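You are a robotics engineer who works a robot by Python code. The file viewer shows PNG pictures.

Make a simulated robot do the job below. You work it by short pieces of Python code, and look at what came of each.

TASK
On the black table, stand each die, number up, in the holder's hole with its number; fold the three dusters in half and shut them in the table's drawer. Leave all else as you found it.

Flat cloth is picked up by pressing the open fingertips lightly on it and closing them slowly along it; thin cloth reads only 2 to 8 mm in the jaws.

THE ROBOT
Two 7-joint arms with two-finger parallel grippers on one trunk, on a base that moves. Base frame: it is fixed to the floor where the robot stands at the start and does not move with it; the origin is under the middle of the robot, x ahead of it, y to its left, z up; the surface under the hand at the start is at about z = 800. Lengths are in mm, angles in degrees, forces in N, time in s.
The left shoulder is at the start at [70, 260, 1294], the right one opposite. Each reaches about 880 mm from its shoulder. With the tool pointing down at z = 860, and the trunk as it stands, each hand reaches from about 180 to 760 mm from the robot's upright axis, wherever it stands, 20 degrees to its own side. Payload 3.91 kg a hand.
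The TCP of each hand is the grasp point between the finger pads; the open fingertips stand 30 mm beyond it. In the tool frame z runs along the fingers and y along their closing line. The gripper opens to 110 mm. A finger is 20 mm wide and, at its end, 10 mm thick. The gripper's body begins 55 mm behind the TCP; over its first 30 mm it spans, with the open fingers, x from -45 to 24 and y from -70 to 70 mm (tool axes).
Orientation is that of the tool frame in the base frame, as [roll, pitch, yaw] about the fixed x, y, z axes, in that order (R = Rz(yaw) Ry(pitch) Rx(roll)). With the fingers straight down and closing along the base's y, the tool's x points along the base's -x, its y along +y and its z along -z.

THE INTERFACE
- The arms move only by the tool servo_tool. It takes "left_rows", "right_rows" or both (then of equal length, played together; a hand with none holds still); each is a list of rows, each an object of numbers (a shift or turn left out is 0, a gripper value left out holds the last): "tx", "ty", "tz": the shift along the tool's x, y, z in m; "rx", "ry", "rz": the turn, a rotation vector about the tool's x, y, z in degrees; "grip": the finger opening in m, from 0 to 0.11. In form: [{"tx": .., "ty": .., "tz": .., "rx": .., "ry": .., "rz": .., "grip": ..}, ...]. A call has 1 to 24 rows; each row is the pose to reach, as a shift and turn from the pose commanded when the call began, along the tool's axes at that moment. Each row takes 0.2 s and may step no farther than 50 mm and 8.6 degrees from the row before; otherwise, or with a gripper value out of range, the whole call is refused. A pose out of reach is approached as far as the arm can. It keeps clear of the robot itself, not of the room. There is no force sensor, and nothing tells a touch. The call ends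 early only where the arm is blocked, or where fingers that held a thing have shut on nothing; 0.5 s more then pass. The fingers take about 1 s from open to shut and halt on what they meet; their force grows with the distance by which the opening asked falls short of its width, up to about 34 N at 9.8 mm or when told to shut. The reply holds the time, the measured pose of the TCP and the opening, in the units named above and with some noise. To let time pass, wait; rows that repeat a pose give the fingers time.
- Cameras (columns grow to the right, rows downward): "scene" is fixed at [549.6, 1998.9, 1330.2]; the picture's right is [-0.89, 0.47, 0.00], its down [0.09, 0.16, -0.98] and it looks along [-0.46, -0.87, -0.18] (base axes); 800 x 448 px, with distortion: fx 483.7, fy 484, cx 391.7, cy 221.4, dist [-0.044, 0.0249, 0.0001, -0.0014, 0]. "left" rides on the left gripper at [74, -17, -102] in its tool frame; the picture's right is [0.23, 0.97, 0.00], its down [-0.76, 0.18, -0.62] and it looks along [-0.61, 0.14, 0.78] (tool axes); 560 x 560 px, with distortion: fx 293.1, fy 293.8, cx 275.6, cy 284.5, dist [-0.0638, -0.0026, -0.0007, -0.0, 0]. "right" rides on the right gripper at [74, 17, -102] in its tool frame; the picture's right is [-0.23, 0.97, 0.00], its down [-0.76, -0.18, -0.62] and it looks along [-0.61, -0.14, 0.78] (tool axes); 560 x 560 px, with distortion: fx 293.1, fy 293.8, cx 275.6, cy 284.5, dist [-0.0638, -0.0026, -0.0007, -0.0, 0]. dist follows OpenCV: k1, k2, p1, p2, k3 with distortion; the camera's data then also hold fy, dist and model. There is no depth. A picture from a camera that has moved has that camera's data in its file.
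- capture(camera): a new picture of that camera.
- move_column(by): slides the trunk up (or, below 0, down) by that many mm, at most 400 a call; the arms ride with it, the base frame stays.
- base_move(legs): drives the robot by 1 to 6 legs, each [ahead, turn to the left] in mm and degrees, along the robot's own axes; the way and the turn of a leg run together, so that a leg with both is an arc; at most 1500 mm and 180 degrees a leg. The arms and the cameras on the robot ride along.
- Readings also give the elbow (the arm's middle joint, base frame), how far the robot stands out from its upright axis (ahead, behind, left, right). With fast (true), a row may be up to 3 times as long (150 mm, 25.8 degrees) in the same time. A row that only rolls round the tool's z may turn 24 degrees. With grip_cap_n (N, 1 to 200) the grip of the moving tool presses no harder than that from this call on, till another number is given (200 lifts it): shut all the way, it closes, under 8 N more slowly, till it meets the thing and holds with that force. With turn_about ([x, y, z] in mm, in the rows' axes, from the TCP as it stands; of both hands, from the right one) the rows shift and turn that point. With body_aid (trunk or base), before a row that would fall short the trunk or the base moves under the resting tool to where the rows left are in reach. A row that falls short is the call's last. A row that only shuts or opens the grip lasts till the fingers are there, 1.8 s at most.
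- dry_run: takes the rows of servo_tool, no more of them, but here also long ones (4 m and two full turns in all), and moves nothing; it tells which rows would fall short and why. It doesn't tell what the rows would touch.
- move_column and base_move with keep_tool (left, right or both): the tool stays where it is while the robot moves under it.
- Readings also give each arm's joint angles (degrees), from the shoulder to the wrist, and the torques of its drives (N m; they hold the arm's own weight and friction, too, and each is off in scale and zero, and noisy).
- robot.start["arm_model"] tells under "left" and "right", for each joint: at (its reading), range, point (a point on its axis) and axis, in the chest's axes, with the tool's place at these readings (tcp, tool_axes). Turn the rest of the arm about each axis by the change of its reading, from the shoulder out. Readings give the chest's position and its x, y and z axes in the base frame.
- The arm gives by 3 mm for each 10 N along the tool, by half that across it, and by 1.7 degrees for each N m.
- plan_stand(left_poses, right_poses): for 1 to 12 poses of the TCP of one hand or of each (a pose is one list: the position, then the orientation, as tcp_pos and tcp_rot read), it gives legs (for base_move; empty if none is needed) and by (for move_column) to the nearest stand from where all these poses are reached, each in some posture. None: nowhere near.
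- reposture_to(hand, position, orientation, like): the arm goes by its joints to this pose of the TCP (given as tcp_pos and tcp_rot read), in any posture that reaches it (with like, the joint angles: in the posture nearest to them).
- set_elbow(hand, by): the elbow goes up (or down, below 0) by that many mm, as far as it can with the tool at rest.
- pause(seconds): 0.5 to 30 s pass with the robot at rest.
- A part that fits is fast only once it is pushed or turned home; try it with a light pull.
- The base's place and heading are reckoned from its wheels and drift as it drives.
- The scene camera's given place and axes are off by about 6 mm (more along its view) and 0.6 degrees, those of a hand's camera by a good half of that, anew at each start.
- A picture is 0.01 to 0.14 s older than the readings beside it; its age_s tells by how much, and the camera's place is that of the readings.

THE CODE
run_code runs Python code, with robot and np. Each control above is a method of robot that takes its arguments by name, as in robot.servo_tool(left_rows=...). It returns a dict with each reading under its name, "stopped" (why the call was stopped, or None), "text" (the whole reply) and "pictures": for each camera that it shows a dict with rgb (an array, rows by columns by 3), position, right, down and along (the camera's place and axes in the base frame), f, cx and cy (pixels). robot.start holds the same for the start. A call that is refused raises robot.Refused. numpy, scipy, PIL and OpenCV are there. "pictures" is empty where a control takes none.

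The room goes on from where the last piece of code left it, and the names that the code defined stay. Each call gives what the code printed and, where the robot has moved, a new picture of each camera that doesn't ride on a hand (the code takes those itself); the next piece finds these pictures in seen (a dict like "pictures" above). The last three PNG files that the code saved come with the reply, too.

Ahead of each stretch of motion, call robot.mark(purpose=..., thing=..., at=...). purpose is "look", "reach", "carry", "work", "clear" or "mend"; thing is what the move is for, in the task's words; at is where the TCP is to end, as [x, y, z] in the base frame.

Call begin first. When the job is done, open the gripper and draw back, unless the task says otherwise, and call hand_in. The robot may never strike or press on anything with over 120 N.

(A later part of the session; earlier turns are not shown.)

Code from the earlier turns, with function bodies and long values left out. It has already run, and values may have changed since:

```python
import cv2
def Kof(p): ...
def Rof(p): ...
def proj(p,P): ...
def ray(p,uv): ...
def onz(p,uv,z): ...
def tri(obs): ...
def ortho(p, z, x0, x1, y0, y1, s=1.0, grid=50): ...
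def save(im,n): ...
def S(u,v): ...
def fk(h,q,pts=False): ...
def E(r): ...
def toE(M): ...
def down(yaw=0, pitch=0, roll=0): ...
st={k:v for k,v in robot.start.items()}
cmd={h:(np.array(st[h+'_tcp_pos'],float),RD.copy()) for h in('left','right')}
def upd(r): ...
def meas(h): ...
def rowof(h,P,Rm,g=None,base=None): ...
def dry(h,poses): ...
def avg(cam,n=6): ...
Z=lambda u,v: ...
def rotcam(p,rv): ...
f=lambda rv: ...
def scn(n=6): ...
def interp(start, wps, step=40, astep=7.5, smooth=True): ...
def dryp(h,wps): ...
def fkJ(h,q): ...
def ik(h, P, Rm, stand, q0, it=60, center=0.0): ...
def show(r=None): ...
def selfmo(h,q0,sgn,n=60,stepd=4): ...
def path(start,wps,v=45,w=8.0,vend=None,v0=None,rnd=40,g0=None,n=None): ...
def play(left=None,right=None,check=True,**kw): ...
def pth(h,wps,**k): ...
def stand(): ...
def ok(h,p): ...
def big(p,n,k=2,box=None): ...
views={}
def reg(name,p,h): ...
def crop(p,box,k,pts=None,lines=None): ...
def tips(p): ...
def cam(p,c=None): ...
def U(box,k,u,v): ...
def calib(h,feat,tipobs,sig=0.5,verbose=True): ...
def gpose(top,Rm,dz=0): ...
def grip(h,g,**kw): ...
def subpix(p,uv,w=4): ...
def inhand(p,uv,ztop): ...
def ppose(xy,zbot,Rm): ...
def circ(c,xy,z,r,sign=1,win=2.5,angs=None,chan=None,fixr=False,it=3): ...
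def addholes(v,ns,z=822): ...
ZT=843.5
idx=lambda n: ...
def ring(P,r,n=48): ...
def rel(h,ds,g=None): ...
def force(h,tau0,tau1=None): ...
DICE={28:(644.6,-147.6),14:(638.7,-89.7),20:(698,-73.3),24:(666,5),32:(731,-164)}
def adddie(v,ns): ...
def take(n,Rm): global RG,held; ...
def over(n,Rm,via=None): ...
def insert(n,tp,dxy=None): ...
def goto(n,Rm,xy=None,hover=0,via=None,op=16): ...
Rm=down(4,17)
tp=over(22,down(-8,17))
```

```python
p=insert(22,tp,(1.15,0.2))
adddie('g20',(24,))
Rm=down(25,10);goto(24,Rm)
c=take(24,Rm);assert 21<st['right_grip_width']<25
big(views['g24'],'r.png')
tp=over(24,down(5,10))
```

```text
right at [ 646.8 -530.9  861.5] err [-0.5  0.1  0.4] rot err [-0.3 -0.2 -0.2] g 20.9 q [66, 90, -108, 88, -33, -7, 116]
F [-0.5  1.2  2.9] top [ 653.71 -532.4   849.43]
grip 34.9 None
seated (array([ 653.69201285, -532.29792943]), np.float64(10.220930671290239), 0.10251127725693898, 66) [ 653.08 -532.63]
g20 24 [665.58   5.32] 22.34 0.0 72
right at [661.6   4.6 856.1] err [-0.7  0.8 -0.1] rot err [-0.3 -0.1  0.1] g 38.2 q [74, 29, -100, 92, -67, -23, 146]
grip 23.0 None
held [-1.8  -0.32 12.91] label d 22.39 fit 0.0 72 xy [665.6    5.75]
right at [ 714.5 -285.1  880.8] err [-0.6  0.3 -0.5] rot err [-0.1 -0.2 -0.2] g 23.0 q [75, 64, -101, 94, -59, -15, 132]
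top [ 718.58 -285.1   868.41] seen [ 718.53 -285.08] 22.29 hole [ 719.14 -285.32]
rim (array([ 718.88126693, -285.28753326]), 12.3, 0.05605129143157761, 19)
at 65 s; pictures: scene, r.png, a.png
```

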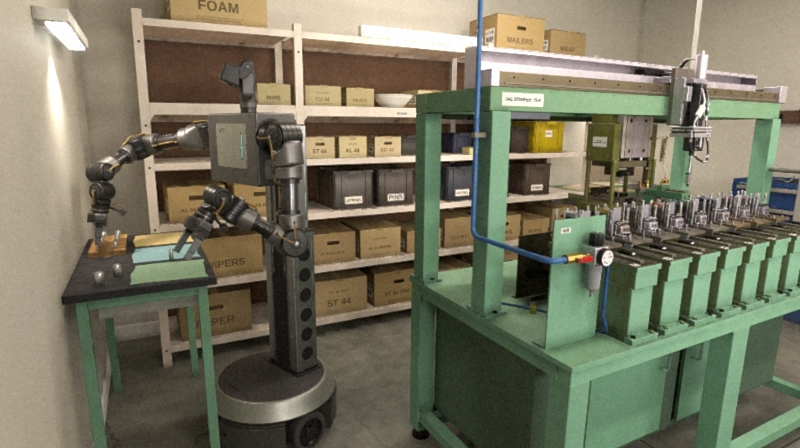

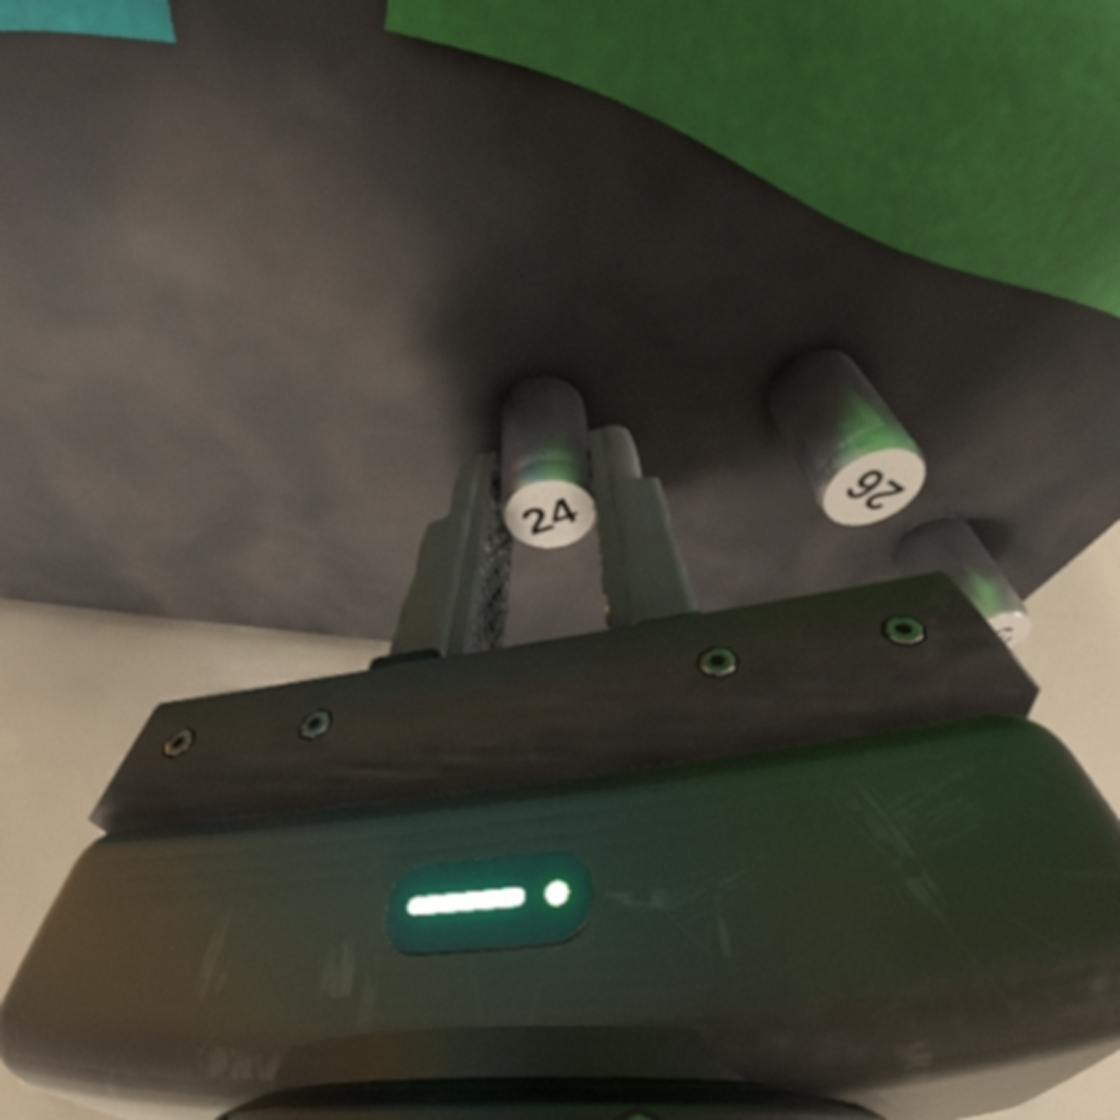

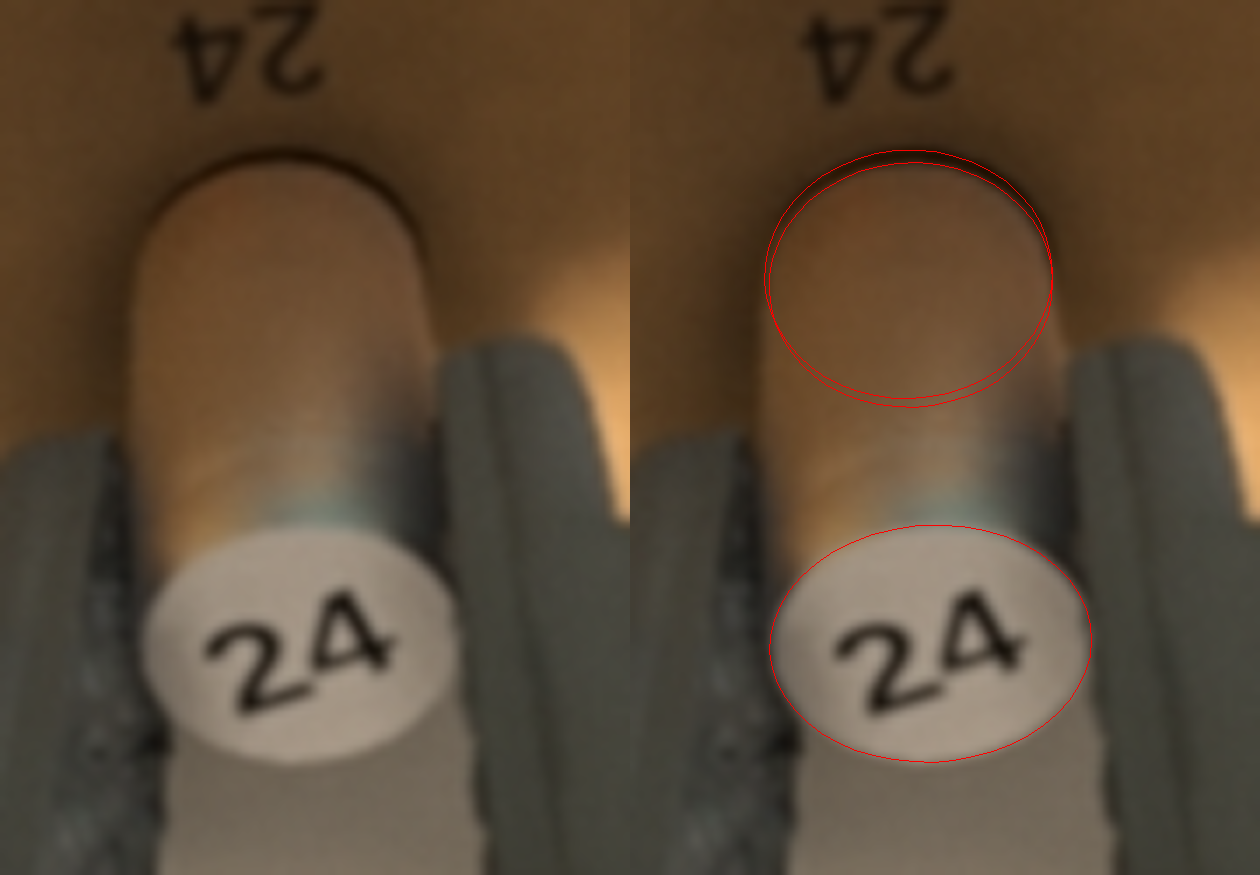

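```python
p=insert(24,tp,(0.3,-0.3))
DICE[26]=onz(cam(views['g24']),(436.5,243),ZT)[0][:2];adddie('g24',(26,))
Rm=down(35,10);goto(26,Rm)
c=take(26,Rm);assert 23<st['right_grip_width']<27
big(views['g26'],'r.png')
tp=over(26,down(5,10))
```

```text
right at [ 715.6 -284.9  862.4] err [0.2 0.8 0.4] rot err [-0.1 -0.1 -0.2] g 23.0 q [73, 63, -101, 92, -56, -15, 131]
F [ 0.9  0.1 -0.1] top [ 719.65 -284.91  850.01]
grip 37.1 None
seated (array([ 719.23896655, -284.77057079]), np.float64(11.215174513898683), 0.09786004209778731, 66) [ 719.14 -285.32]
g24 26 [642.95  82.05] 24.47 0.01 72
right at [639.1  80.7 856.2] err [-0.9  0.7  0. ] rot err [-0.  -0.3 -0.2] g 43.2 q [76, 18, -103, 87, -66, -21, 142]
grip 25.2 None
held [-0.95 -0.33 12.97] label d 24.38 fit 0.09 72 xy [642.78  81.92]
right at [ 714.9 -346.2  881.5] err [-0.   1.2 -0. ] rot err [-0.3  0.1 -0.1] g 25.2 q [76, 70, -102, 91, -56, -11, 124]
top [ 718.09 -346.32  868.88] seen [ 718.04 -346.3 ] 24.17 hole [ 718.13 -347.46]
rim (array([ 718.1238306 , -346.95211594]), 13.3, 0.08512685192270553, 21)
at 75 s; pictures: scene, r.png, a.png
```

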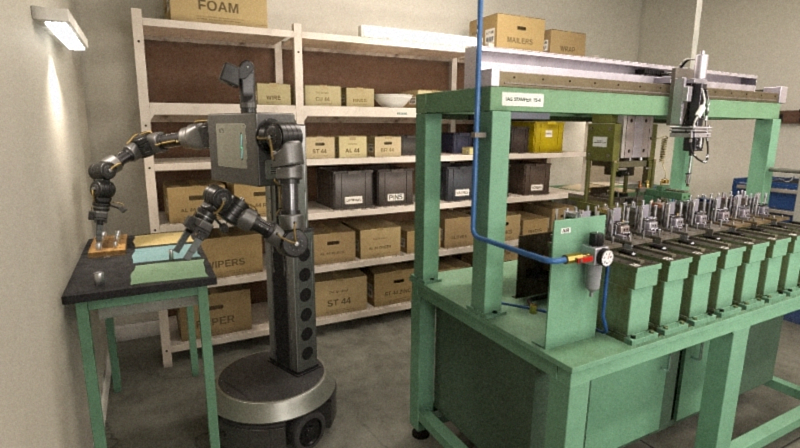

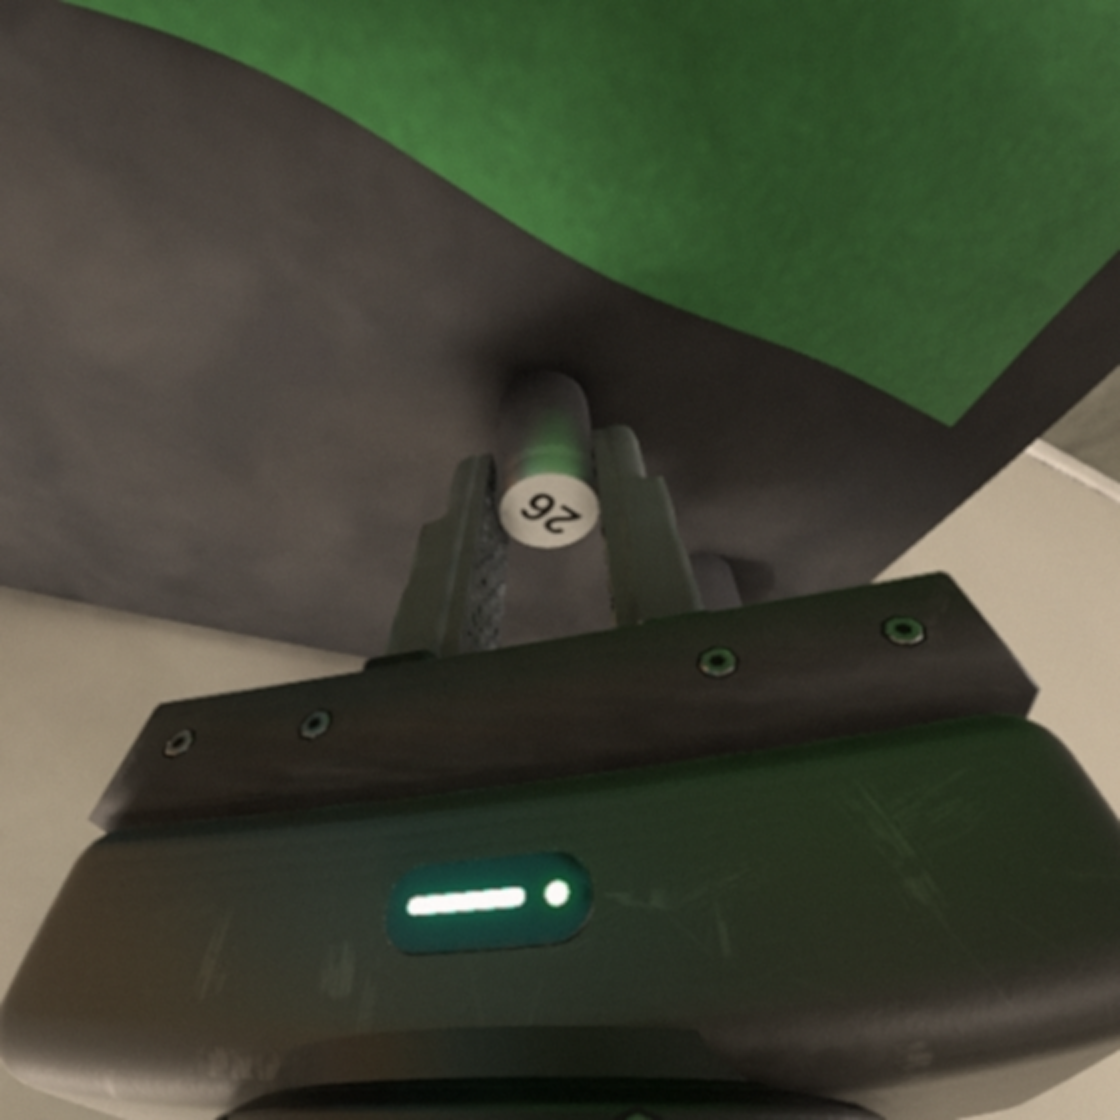

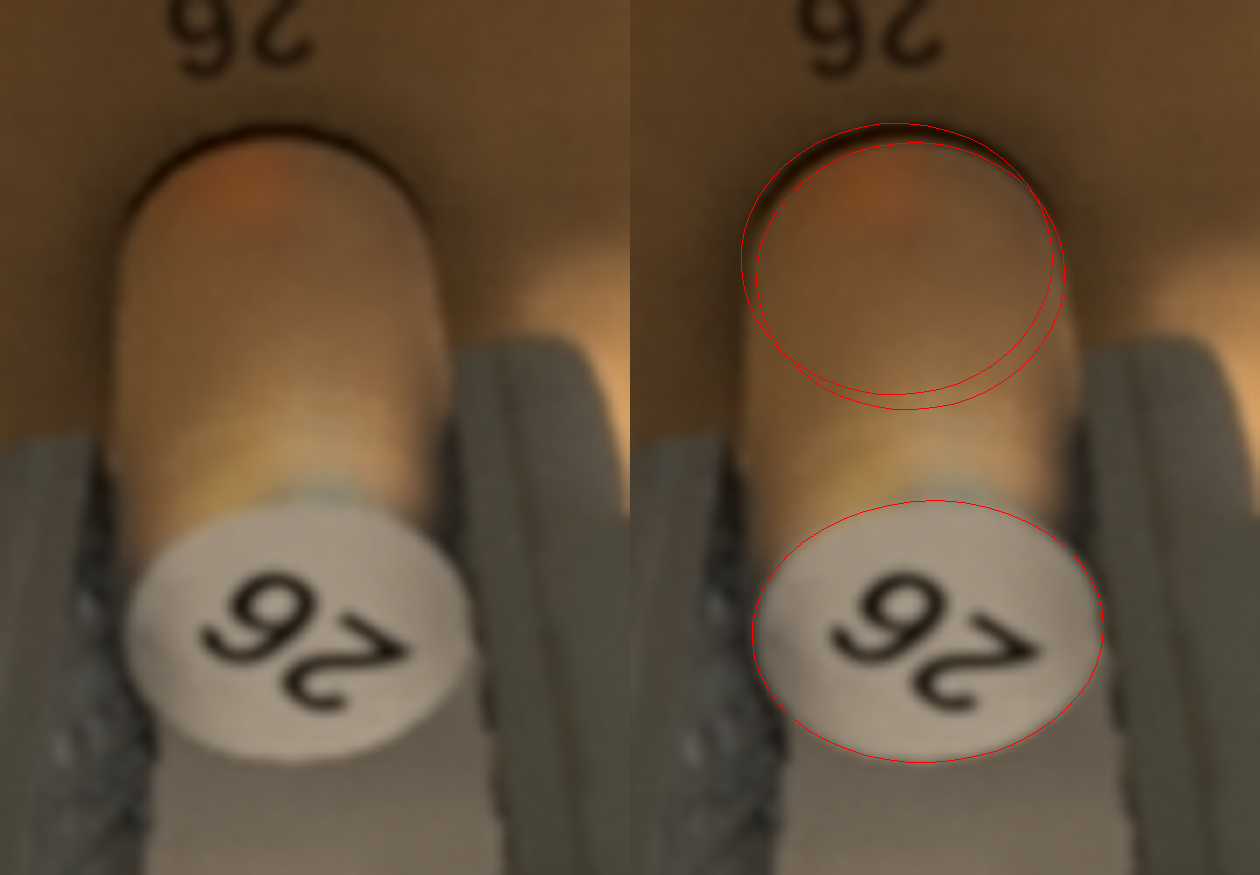

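```python
p=insert(26,tp,(0.0,-0.6))
c=cam(views['g24']);print(onz(c,(500,316),ZT),onz(c,(474,277),799.5))
c=cam(views['g26']);print(onz(c,(354,277),799.5))
DICE[30]=np.array([693,167.])
Rm=down(35,10)
robot.mark(purpose='reach',thing='die 30',at=[689,165,856])
goto(30,Rm,hover=32,op=20)
p=reg('r9',avg('right',4),'right');big(p,'r.png')
save(ortho(cam(p),843.5,640,760,100,240,6,10),'a.png')
```

```text
right at [ 715.2 -347.   862.2] err [0.3 1.  0.5] rot err [-0.3  0.1 -0.2] g 25.2 q [73, 69, -103, 88, -53, -11, 123]
F [ 1.2  1.1 -1.2] top [ 718.39 -347.12  849.58]
grip 39.2 None
seated (array([ 718.07861968, -347.13377705]), np.float64(12.21519069839521), 0.006035861138621534, 56) [ 718.13 -347.46]
[[691.15923963 167.56124004 843.5       ]] [[697.95008705 176.59965499 799.5       ]]
[[680.00705168 163.38104053 799.5       ]]
right at [689.5 165.9 888.2] err [-0.5  1.   0. ] rot err [0.2 0.1 0. ] g 51.1 q [79, 5, -102, 62, -66, -10, 132]
at 81 s; pictures: scene, r.png, a.png
```

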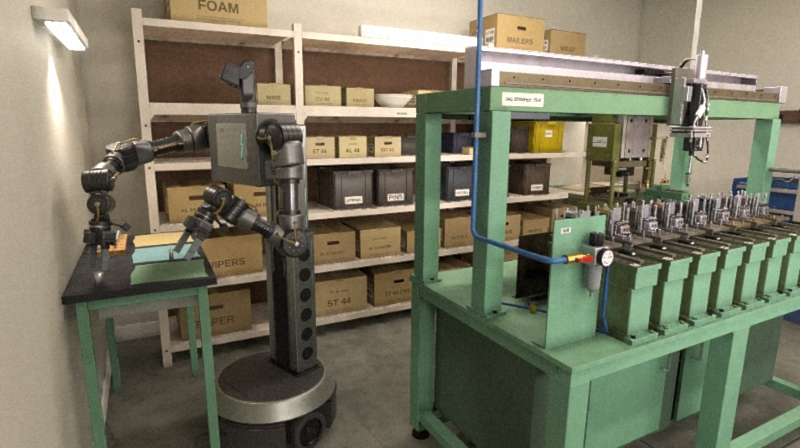

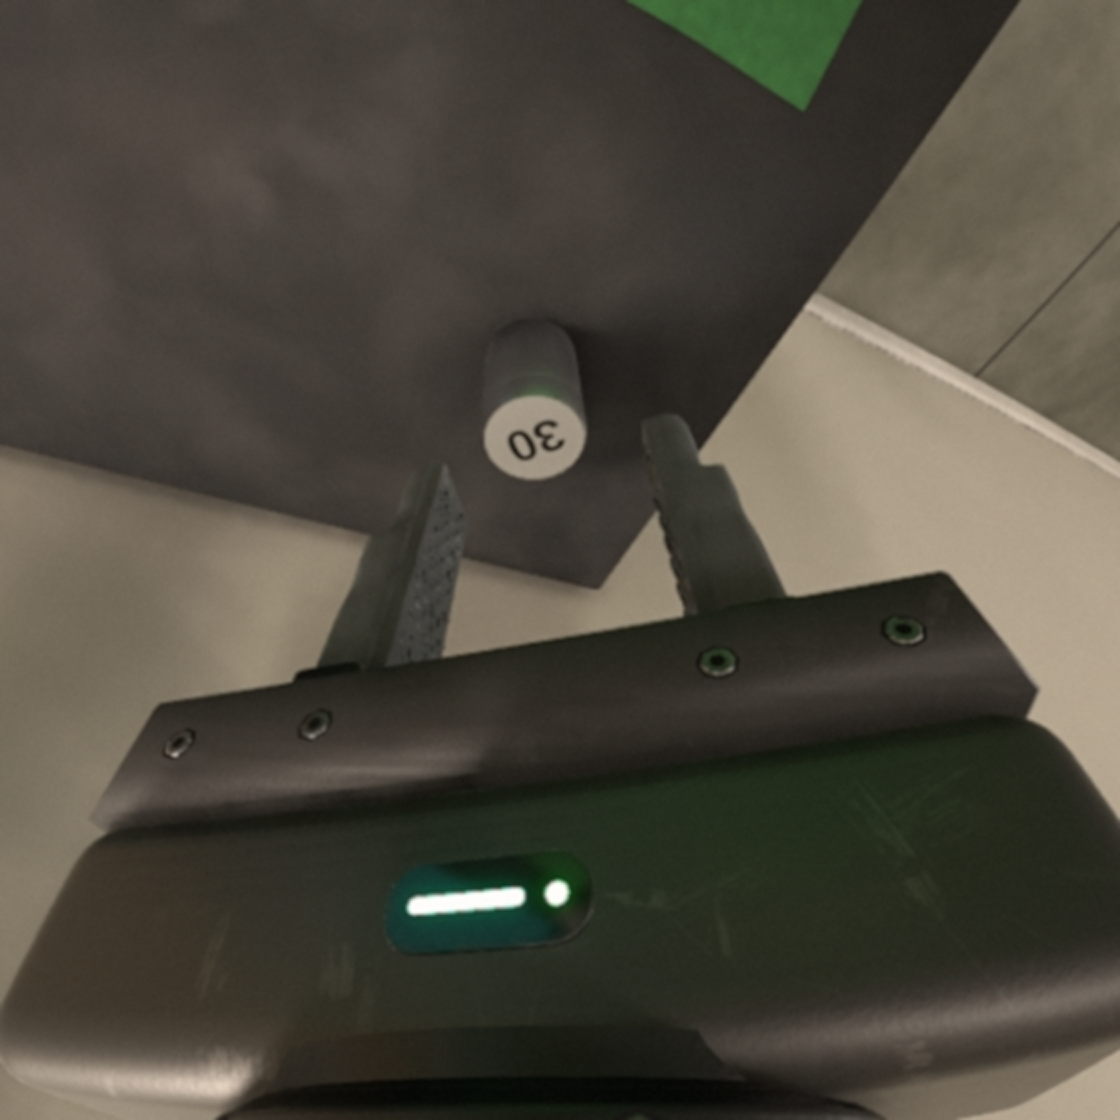

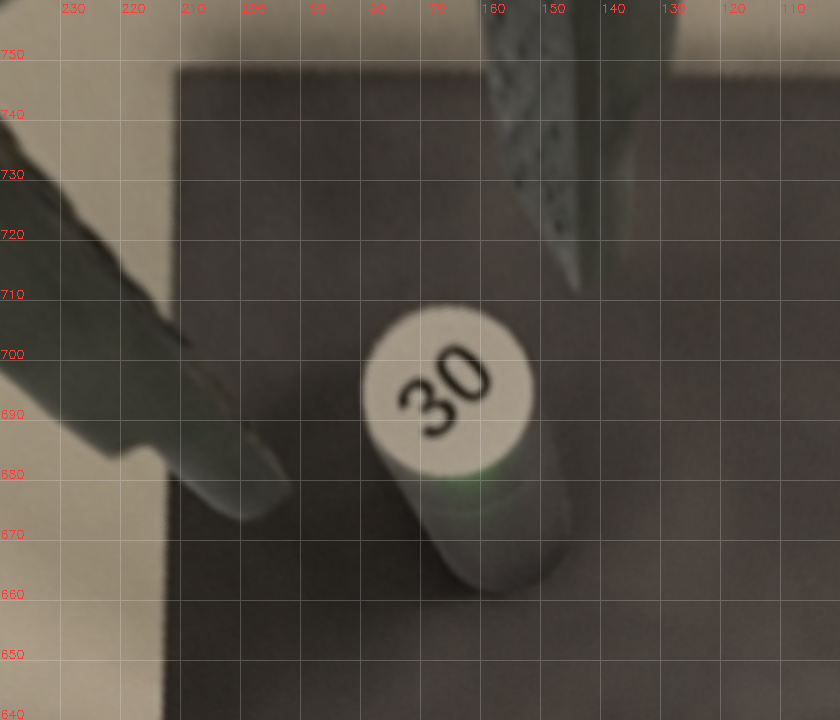

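```python
DICE[30]=np.array([694.8,165.3]);adddie('r9',(30,))
top=np.array([*DICE[30],ZT])+[0.5,-0.9,0]
play(right=pth('right',[(gpose(top,Rm),Rm,46)]))
c=take(30,Rm);assert 27<st['right_grip_width']<31
tp=over(30,down(0,10))
```

```text
r9 30 [694.78 165.44] 28.44 0.01 72
right at [692.5 163.3 855.7] err [ 0.2  0.8 -0.5] rot err [0.2 0.1 0. ] g 46.1 q [76, 4, -103, 57, -63, -10, 129]
grip 29.2 None
held [-1.19 -0.31 12.7 ] label d 28.36 fit 0.08 72 xy [694.93 165.4 ]
right at [ 712.7 -470.7  881.8] err [-0.   0.7  0.6] rot err [-0.1 -0.3  0.1] g 29.2 q [73, 78, -101, 78, -52, -2, 111]
top [ 716.14 -471.03  869.52] seen [ 716.11 -471.04] 28.29 hole [ 716.11 -471.75]
rim (array([ 716.26561515, -471.24655772]), 15.3, 0.04191494842825705, 21)
at 87 s; pictures: scene, a.png
```

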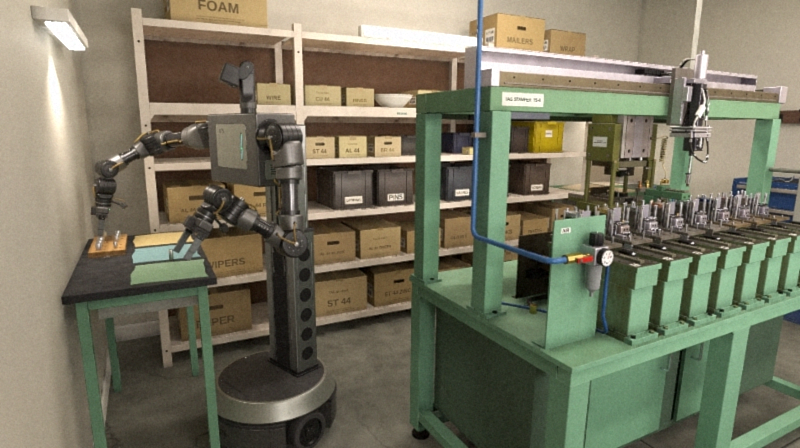

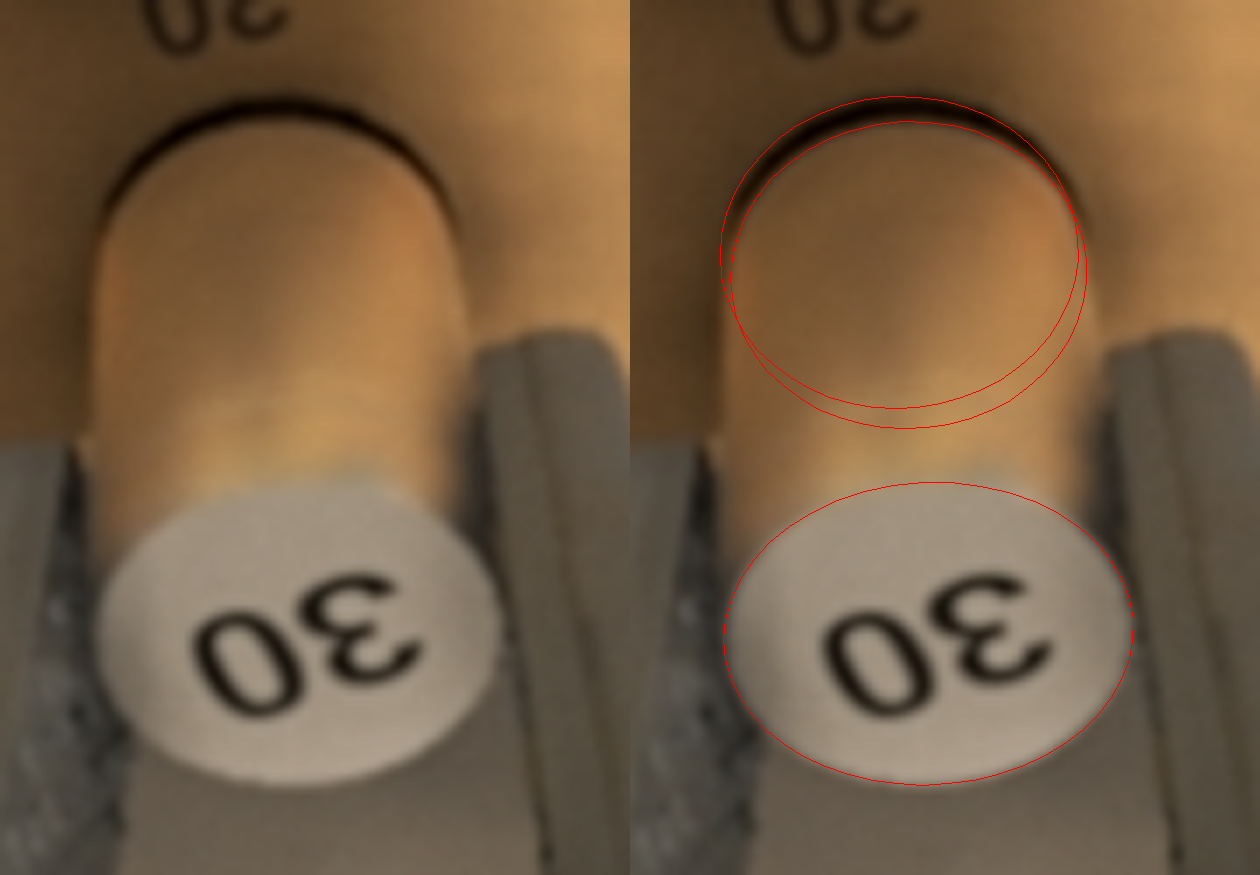

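```python
p=insert(30,tp,(0.0,-0.3))
print(stand())
for yaw,lean in[(50,0),(60,0),(60,8),(45,5),(70,0)]:
    Rm=down(yaw,lean);top=np.array([453,-58,ZT]);a=cmd['right'][0]
    pp=pth('right',[(np.r_[a[:2],908],cmd['right'][1]),(gpose(top,Rm,50),Rm),(gpose(top,Rm),Rm)],rnd=30)
    q=st['right_joint angles']
    for P,R_,g in pp: q,e,Pt,mg=ik('right',P,R_,stand(),q,it=25,center=0.3)
    print(yaw,lean,len(pp),ok('right',pp)[1],q.round(),e.round(1),Pt[3].round())
```

```text
right at [ 712.4 -470.7  861.9] err [-0.3  1.   1.1] rot err [-0.2 -0.3  0.1] g 29.2 q [70, 77, -102, 76, -48, -1, 111]
F [ 3.6 -0.  -0.7] top [ 715.84 -471.05  849.62]
grip 43.2 None
seated (array([ 716.06850573, -471.15825229]), np.float64(14.184743335772248), 0.09212895876222671, 64) [ 716.11 -471.75]
(89.1, 15.3, np.float64(19.998770869544416), 1293.0)
50 0 15 every row is in reach [  78.   25. -120.  129.  -68.  -30.  161.] 0.0 [ 613. -212. 1205.]
60 0 15 every row is in reach [  78.   25. -120.  129.  -68.  -30.  151.] 0.0 [ 613. -212. 1205.]
60 8 15 every row is in reach [  74.   30. -118.  133.  -66.  -41.  148.] 0.0 [ 606. -248. 1187.]
45 5 15 every row is in reach [  78.   25. -123.  132.  -66.  -38.  167.] 0.0 [ 612. -216. 1203.]
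70 0 15 every row is in reach [  78.   25. -120.  129.  -68.  -30.  141.] 0.0 [ 613. -212. 1205.]
at 89 s; pictures: scene
```

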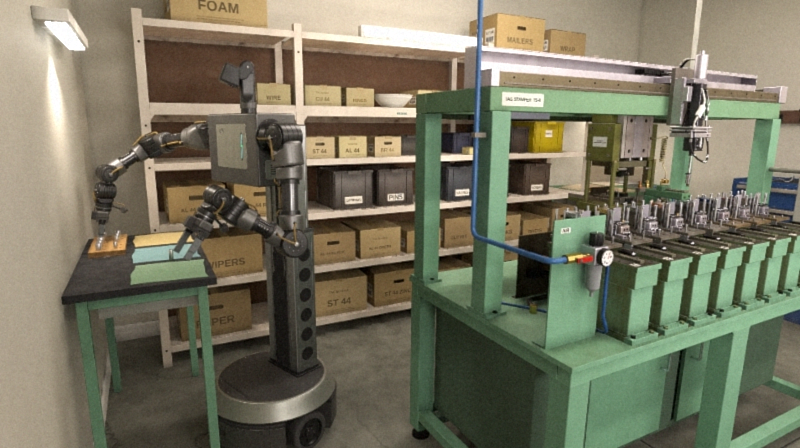

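```python
DICE[16]=np.array([453,-58.]);Rm=down(58,5)
goto(16,Rm,hover=40,op=22)
p=reg('r10',avg('right',4),'right');big(p,'r.png')
save(ortho(cam(p),843.5,400,520,-120,20,6,10),'a.png')
```

```text
right at [451.5 -59.1 896.3] err [-0.5  0.5 -0.1] rot err [-0.  -0.2 -0. ] g 37.1 q [82, 26, -118, 138, -72, -33, 161]
at 92 s; pictures: scene, r.png, a.png
```

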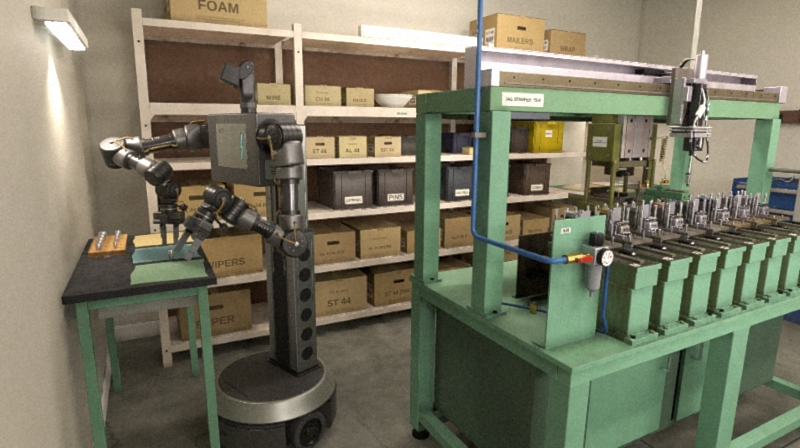

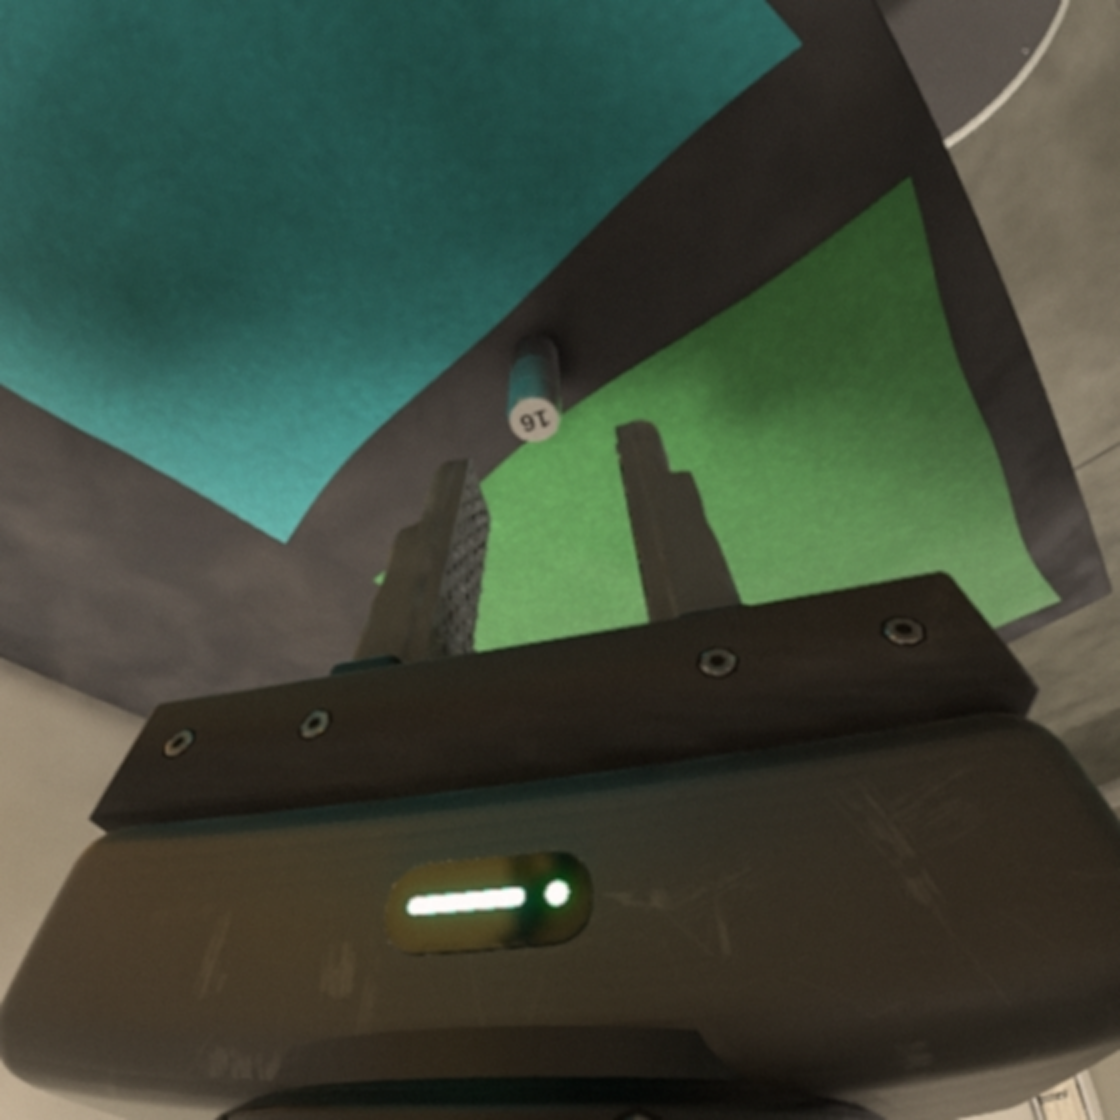

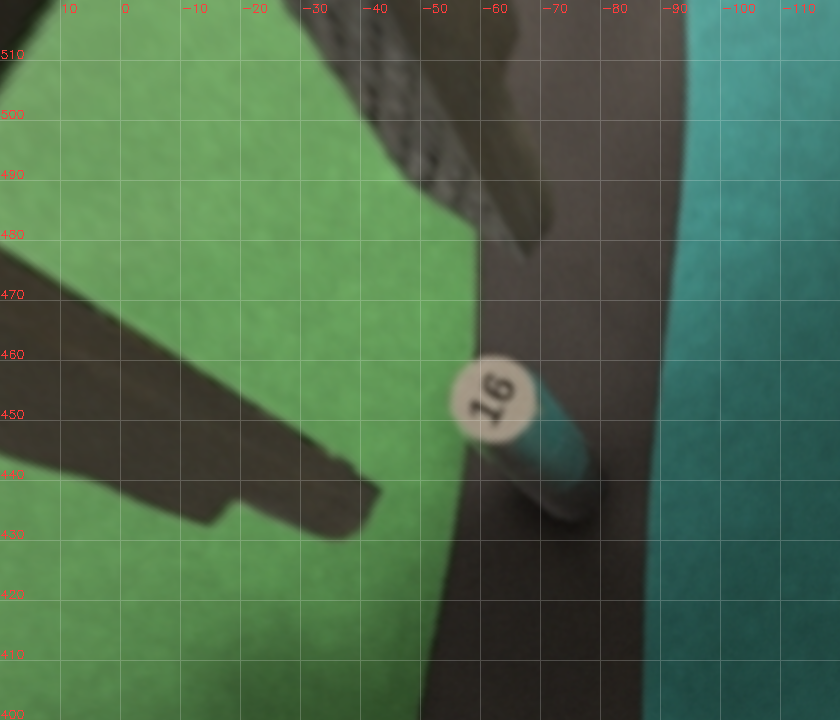

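```python
DICE[16]=np.array([453.4,-62.2]);adddie('r10',(16,))
top=np.array([*DICE[16],ZT])+[0.4,-0.5,0]
play(right=pth('right',[(gpose(top,Rm,22),Rm,34),(gpose(top,Rm),Rm,32)],rnd=16))
c=take(16,Rm);assert 13<st['right_grip_width']<17
tp=over(16,down(8,5))
```

```text
r10 16 [453.48 -62.18] 14.43 0.1 72
right at [452.5 -64.2 856.8] err [-0.4  0.   0.4] rot err [-0.1 -0.2 -0. ] g 33.1 q [75, 28, -118, 132, -68, -38, 152]
grip 14.8 None
held [-0.02 -0.36 13.36] label d 14.06 fit 0.1 53 xy [453.28 -62.59]
right at [ 654.4 -345.6  882.2] err [-0.5  0.4 -0. ] rot err [-0.2 -0.2 -0.2] g 14.8 q [88, 73, -120, 102, -55, -10, 129]
top [ 655.67 -345.83  868.9 ] seen [ 655.69 -345.85] 14.03 hole [ 656.12 -346.2 ]
rim (array([ 655.9633261 , -345.97584682]), 8.3, 0.050782717922501774, 21)
at 96 s; pictures: scene, a.png
```

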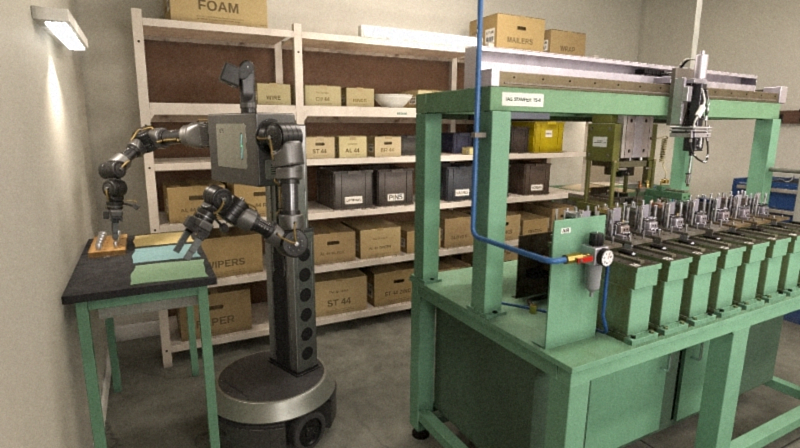

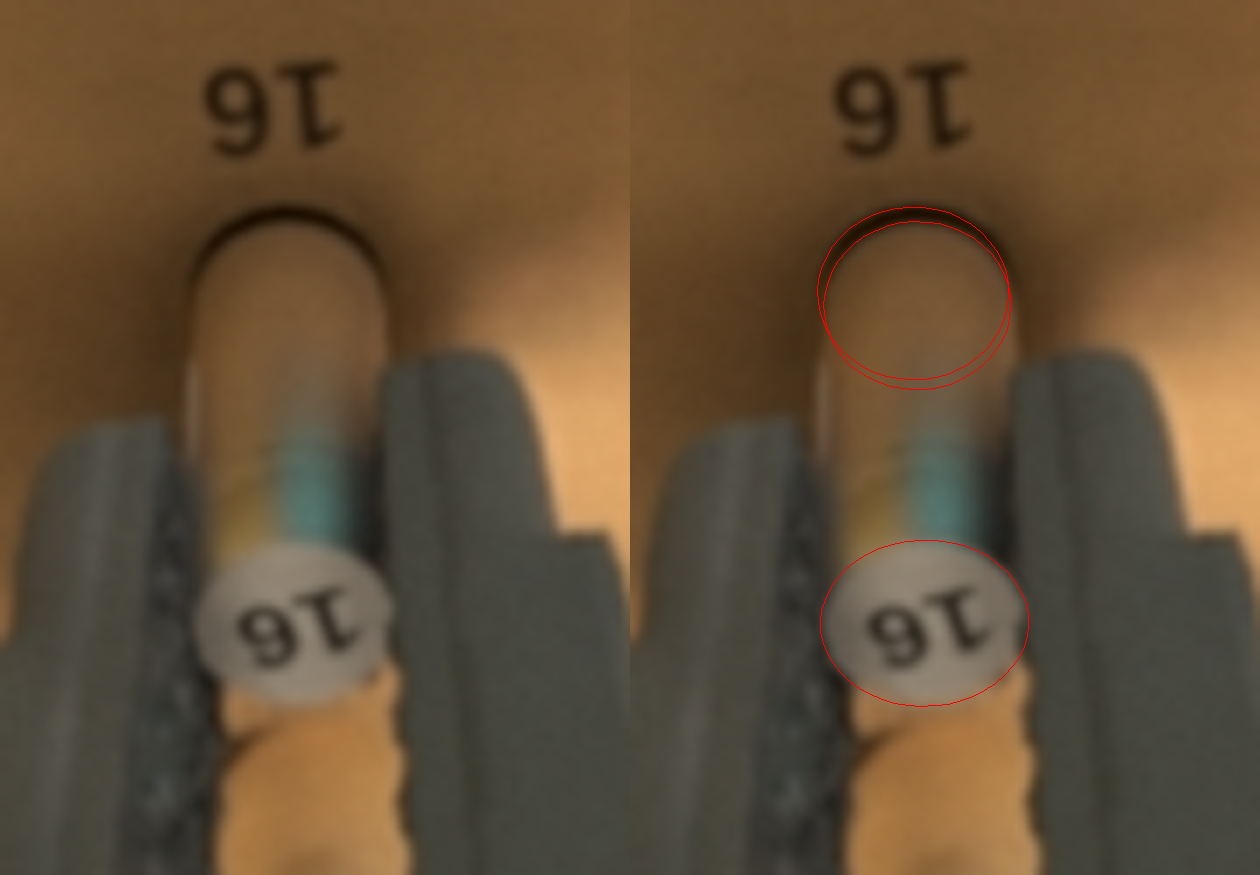

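```python
p=insert(16,tp,(0.25,-0.15))
def bodymask(p):
    m=np.zeros((560,560),np.uint8)
    if p['hand']=='right': poly=[(0,0),(559,0),(559,285),(470,282),(400,290),(400,190),(140,200),(140,335),(75,350),(0,350)]
    else: poly=[(0,0),(559,0),(559,355),(485,355),(420,230),(150,190),(30,280),(0,280)]
    cv2.fillPoly(m,[np.array(poly,np.int32)],255);return m
def mosaic(vs,z,x0,x1,y0,y1,s):
    out=None
    for v in vs:
        c=cam(views[v]);im=ortho(c,z,x0,x1,y0,y1,s,0)
        q=dict(c);q['rgb']=bodymask(c);m=ortho(q,z,x0,x1,y0,y1,s,0)>200
        if out is None: out=np.zeros_like(im)
        out[m]=im[m]
    return out
def addgrid(im,x0,x1,y0,y1,s,grid=50):
    ov=im.copy()
    for x in np.arange(np.ceil(x0/grid)*grid,x1,grid): r=int(round((x1-x)*s)); cv2.line(ov,(0,r),(im.shape[1],r),(255,255,255),1)
    for y in np.arange(np.ceil(y0/grid)*grid,y1,grid): c=int(round((y1-y)*s)); cv2.line(ov,(c,0),(c,im.shape[0]),(255,255,255),1)
    im=cv2.addWeighted(im,0.8,ov,0.2,0)
    for x in np.arange(np.ceil(x0/grid)*grid,x1,grid): r=int(round((x1-x)*s)); cv2.putText(im,str(int(x)),(0,r-2),0,0.4,(255,60,60),1)
    for y in np.arange(np.ceil(y0/grid)*grid,y1,grid): c=int(round((y1-y)*s)); cv2.putText(im,str(int(y)),(c+1,12),0,0.4,(255,60,60),1)
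    return im
B=(280,820,-680,270,1.5)
save(addgrid(mosaic(['l0','l1','r1','r0','r10','r5','r4','g26','r9'],800,*B),*B),'a.png')
big(p,'r.png')
show()
```

```text
right at [ 655.  -345.9  863. ] err [-0.1  0.3  0.6] rot err [-0.2 -0.2 -0.2] g 14.8 q [84, 72, -120, 99, -51, -10, 128]
F [ 1.7  1.  -2.6] top [ 656.27 -346.13  849.7 ]
grip 28.8 None
seated (array([ 656.31811606, -345.87650534]), np.float64(7.112542256113246), 0.09110773217044921, 64) [ 656.12 -346.2 ]
left [426.9, 372.8, 949.8] [179.8, 36.0, -170.0] g 110.2 q [-0.7, 9.2, -16.9, 135.9, 20.8, -97.3, -9.8] elb [72.0, 341.0, 918.0]
right [654.5, -345.5, 862.8] [179.9, 4.8, -172.2] g 28.8 q [84.4, 71.4, -120.0, 99.1, -51.4, -9.9, 127.5] elb [498.0, -485.0, 1264.0]
base [86.3, 14.9, 19.8] chest [89.0, 15.4, 1293.6] clock 98.2 stopped None
at 98 s; pictures: scene, a.png, r.png
```

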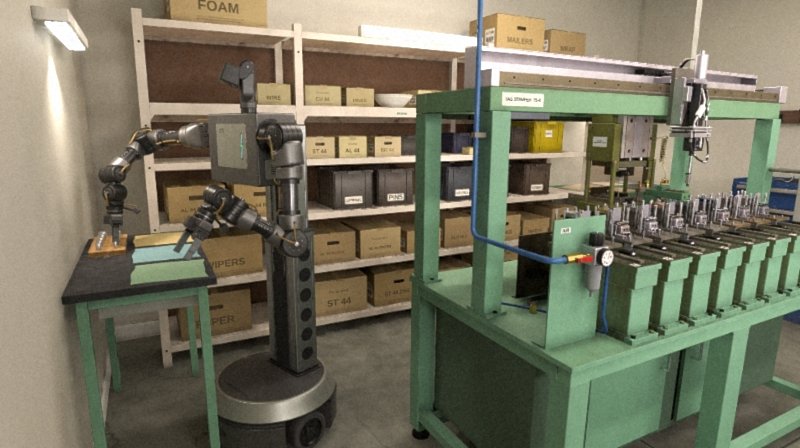

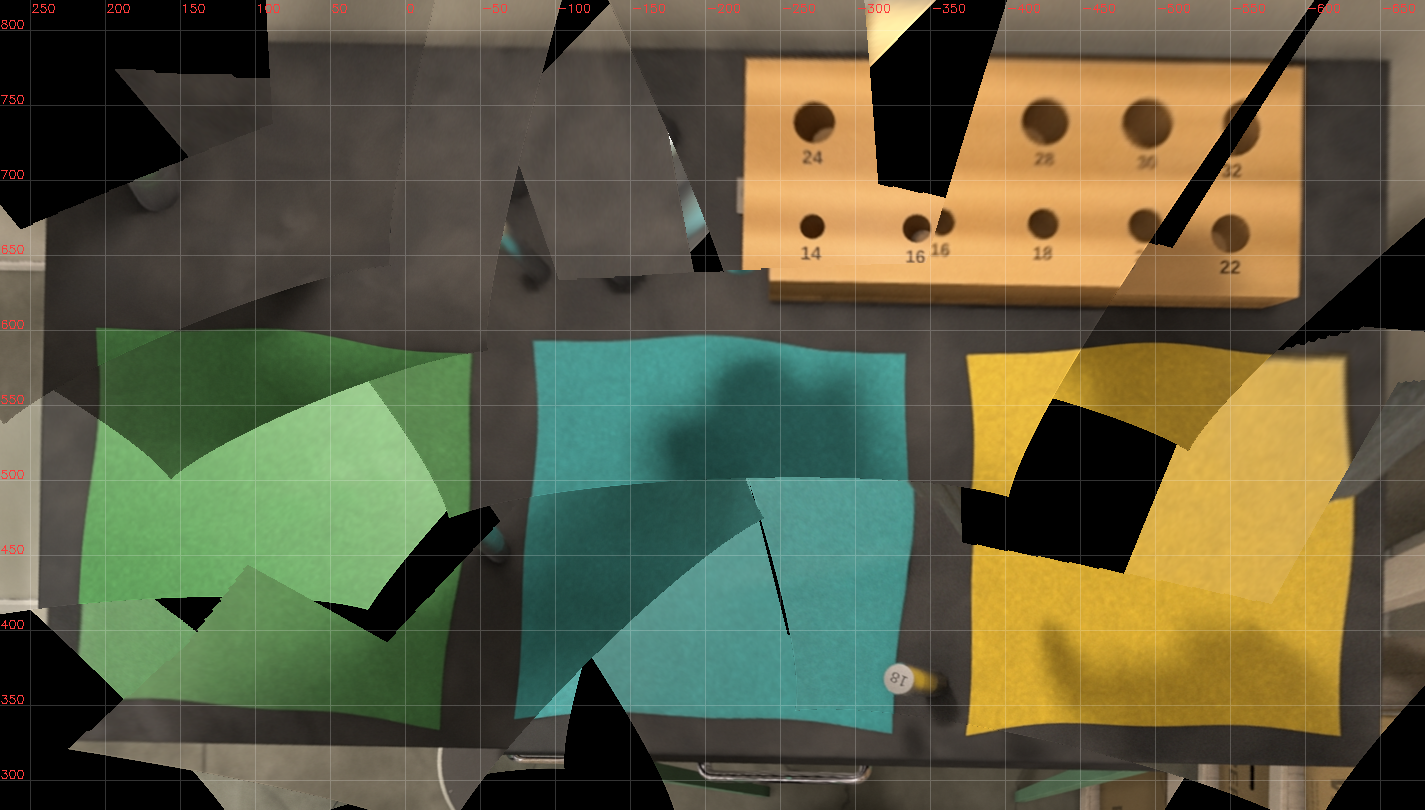

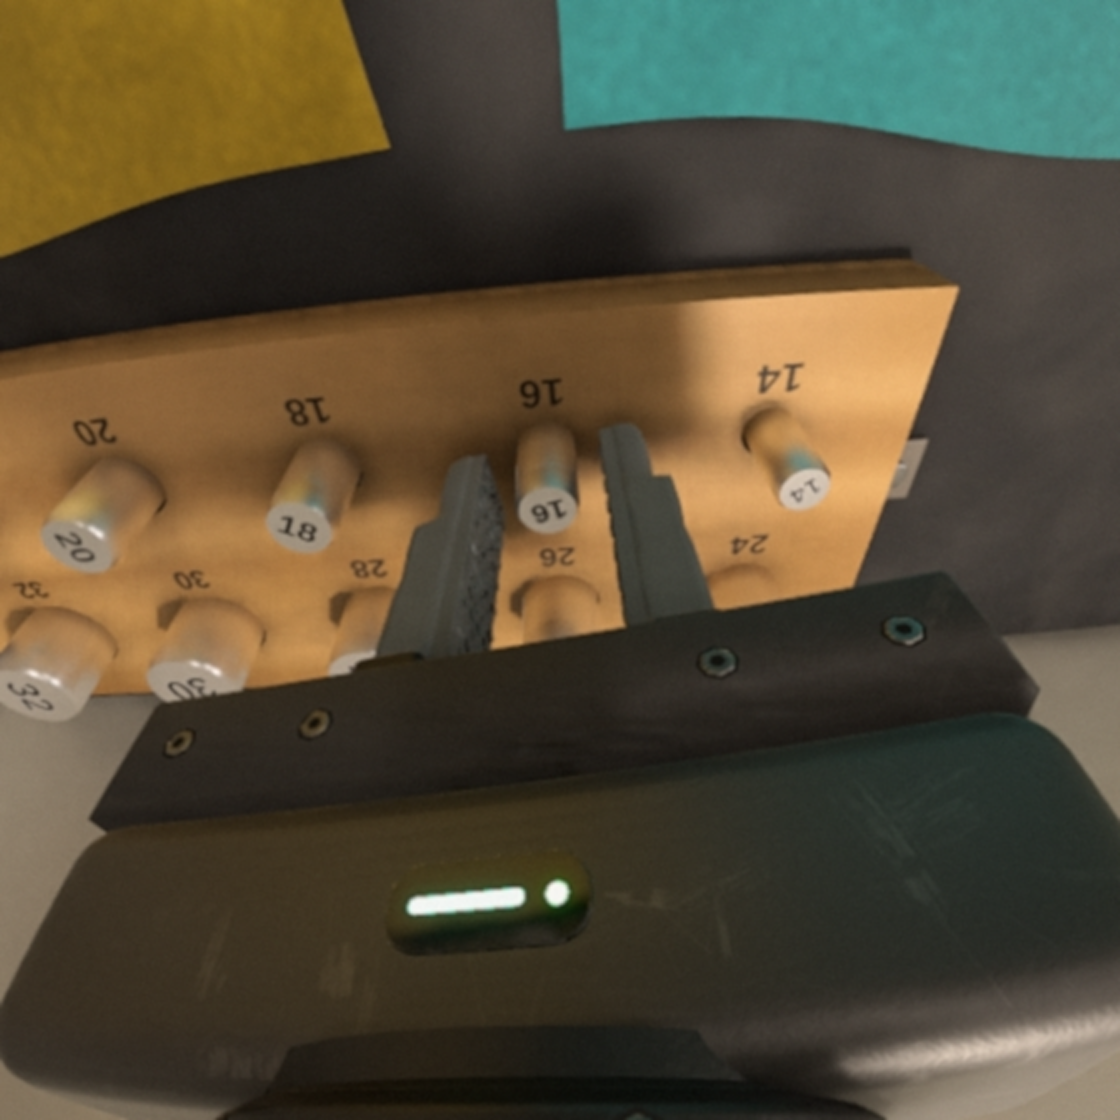

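```python
cl0=cam(views['l0']);cr1=cam(views['r1'])
print('handle left corner',tri([(cl0,(152/2,45/2)),(cr1,(1036/2,100/2))]))
for z in(700,720,740,760):
    print(z,'r1',onz(cr1,[(705/2,92/2),(870/2,89/2),(1034/2,99/2)],z)[:,:2].round().tolist(),'l0',onz(cl0,[(2,13.5),(50,17),(76,22)],z)[:,:2].round().tolist())
for v in('r2',):
    big(views[v],'b.png')
im=np.vstack([crop(views['l0'],(0,0,200,50),6),crop(views['r1'],(330,25,530,75),6)]);save(im,'a.png')
sc=scn(12)
box=(60,270,340,448);im=crop(sc,box,5);im=np.clip(im.astype(float)*1.6,0,255).astype(np.uint8);save(im,'s.png')
```

```text
handle left corner (array([ 316.68885191, -126.84391083,  701.70034475]), [1.7244093507248999, 1.3080979104191734])
700 r1 [[316.0, -279.0], [316.0, -207.0], [318.0, -127.0]] l0 [[314.0, -183.0], [314.0, -146.0], [315.0, -128.0]]
720 r1 [[313.0, -284.0], [313.0, -217.0], [315.0, -142.0]] l0 [[314.0, -168.0], [314.0, -133.0], [315.0, -117.0]]
740 r1 [[310.0, -289.0], [310.0, -226.0], [312.0, -157.0]] l0 [[314.0, -152.0], [314.0, -121.0], [315.0, -105.0]]
760 r1 [[307.0, -294.0], [307.0, -236.0], [309.0, -172.0]] l0 [[314.0, -136.0], [314.0, -108.0], [315.0, -94.0]]
at 98 s; pictures: b.png, a.png, s.png
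```

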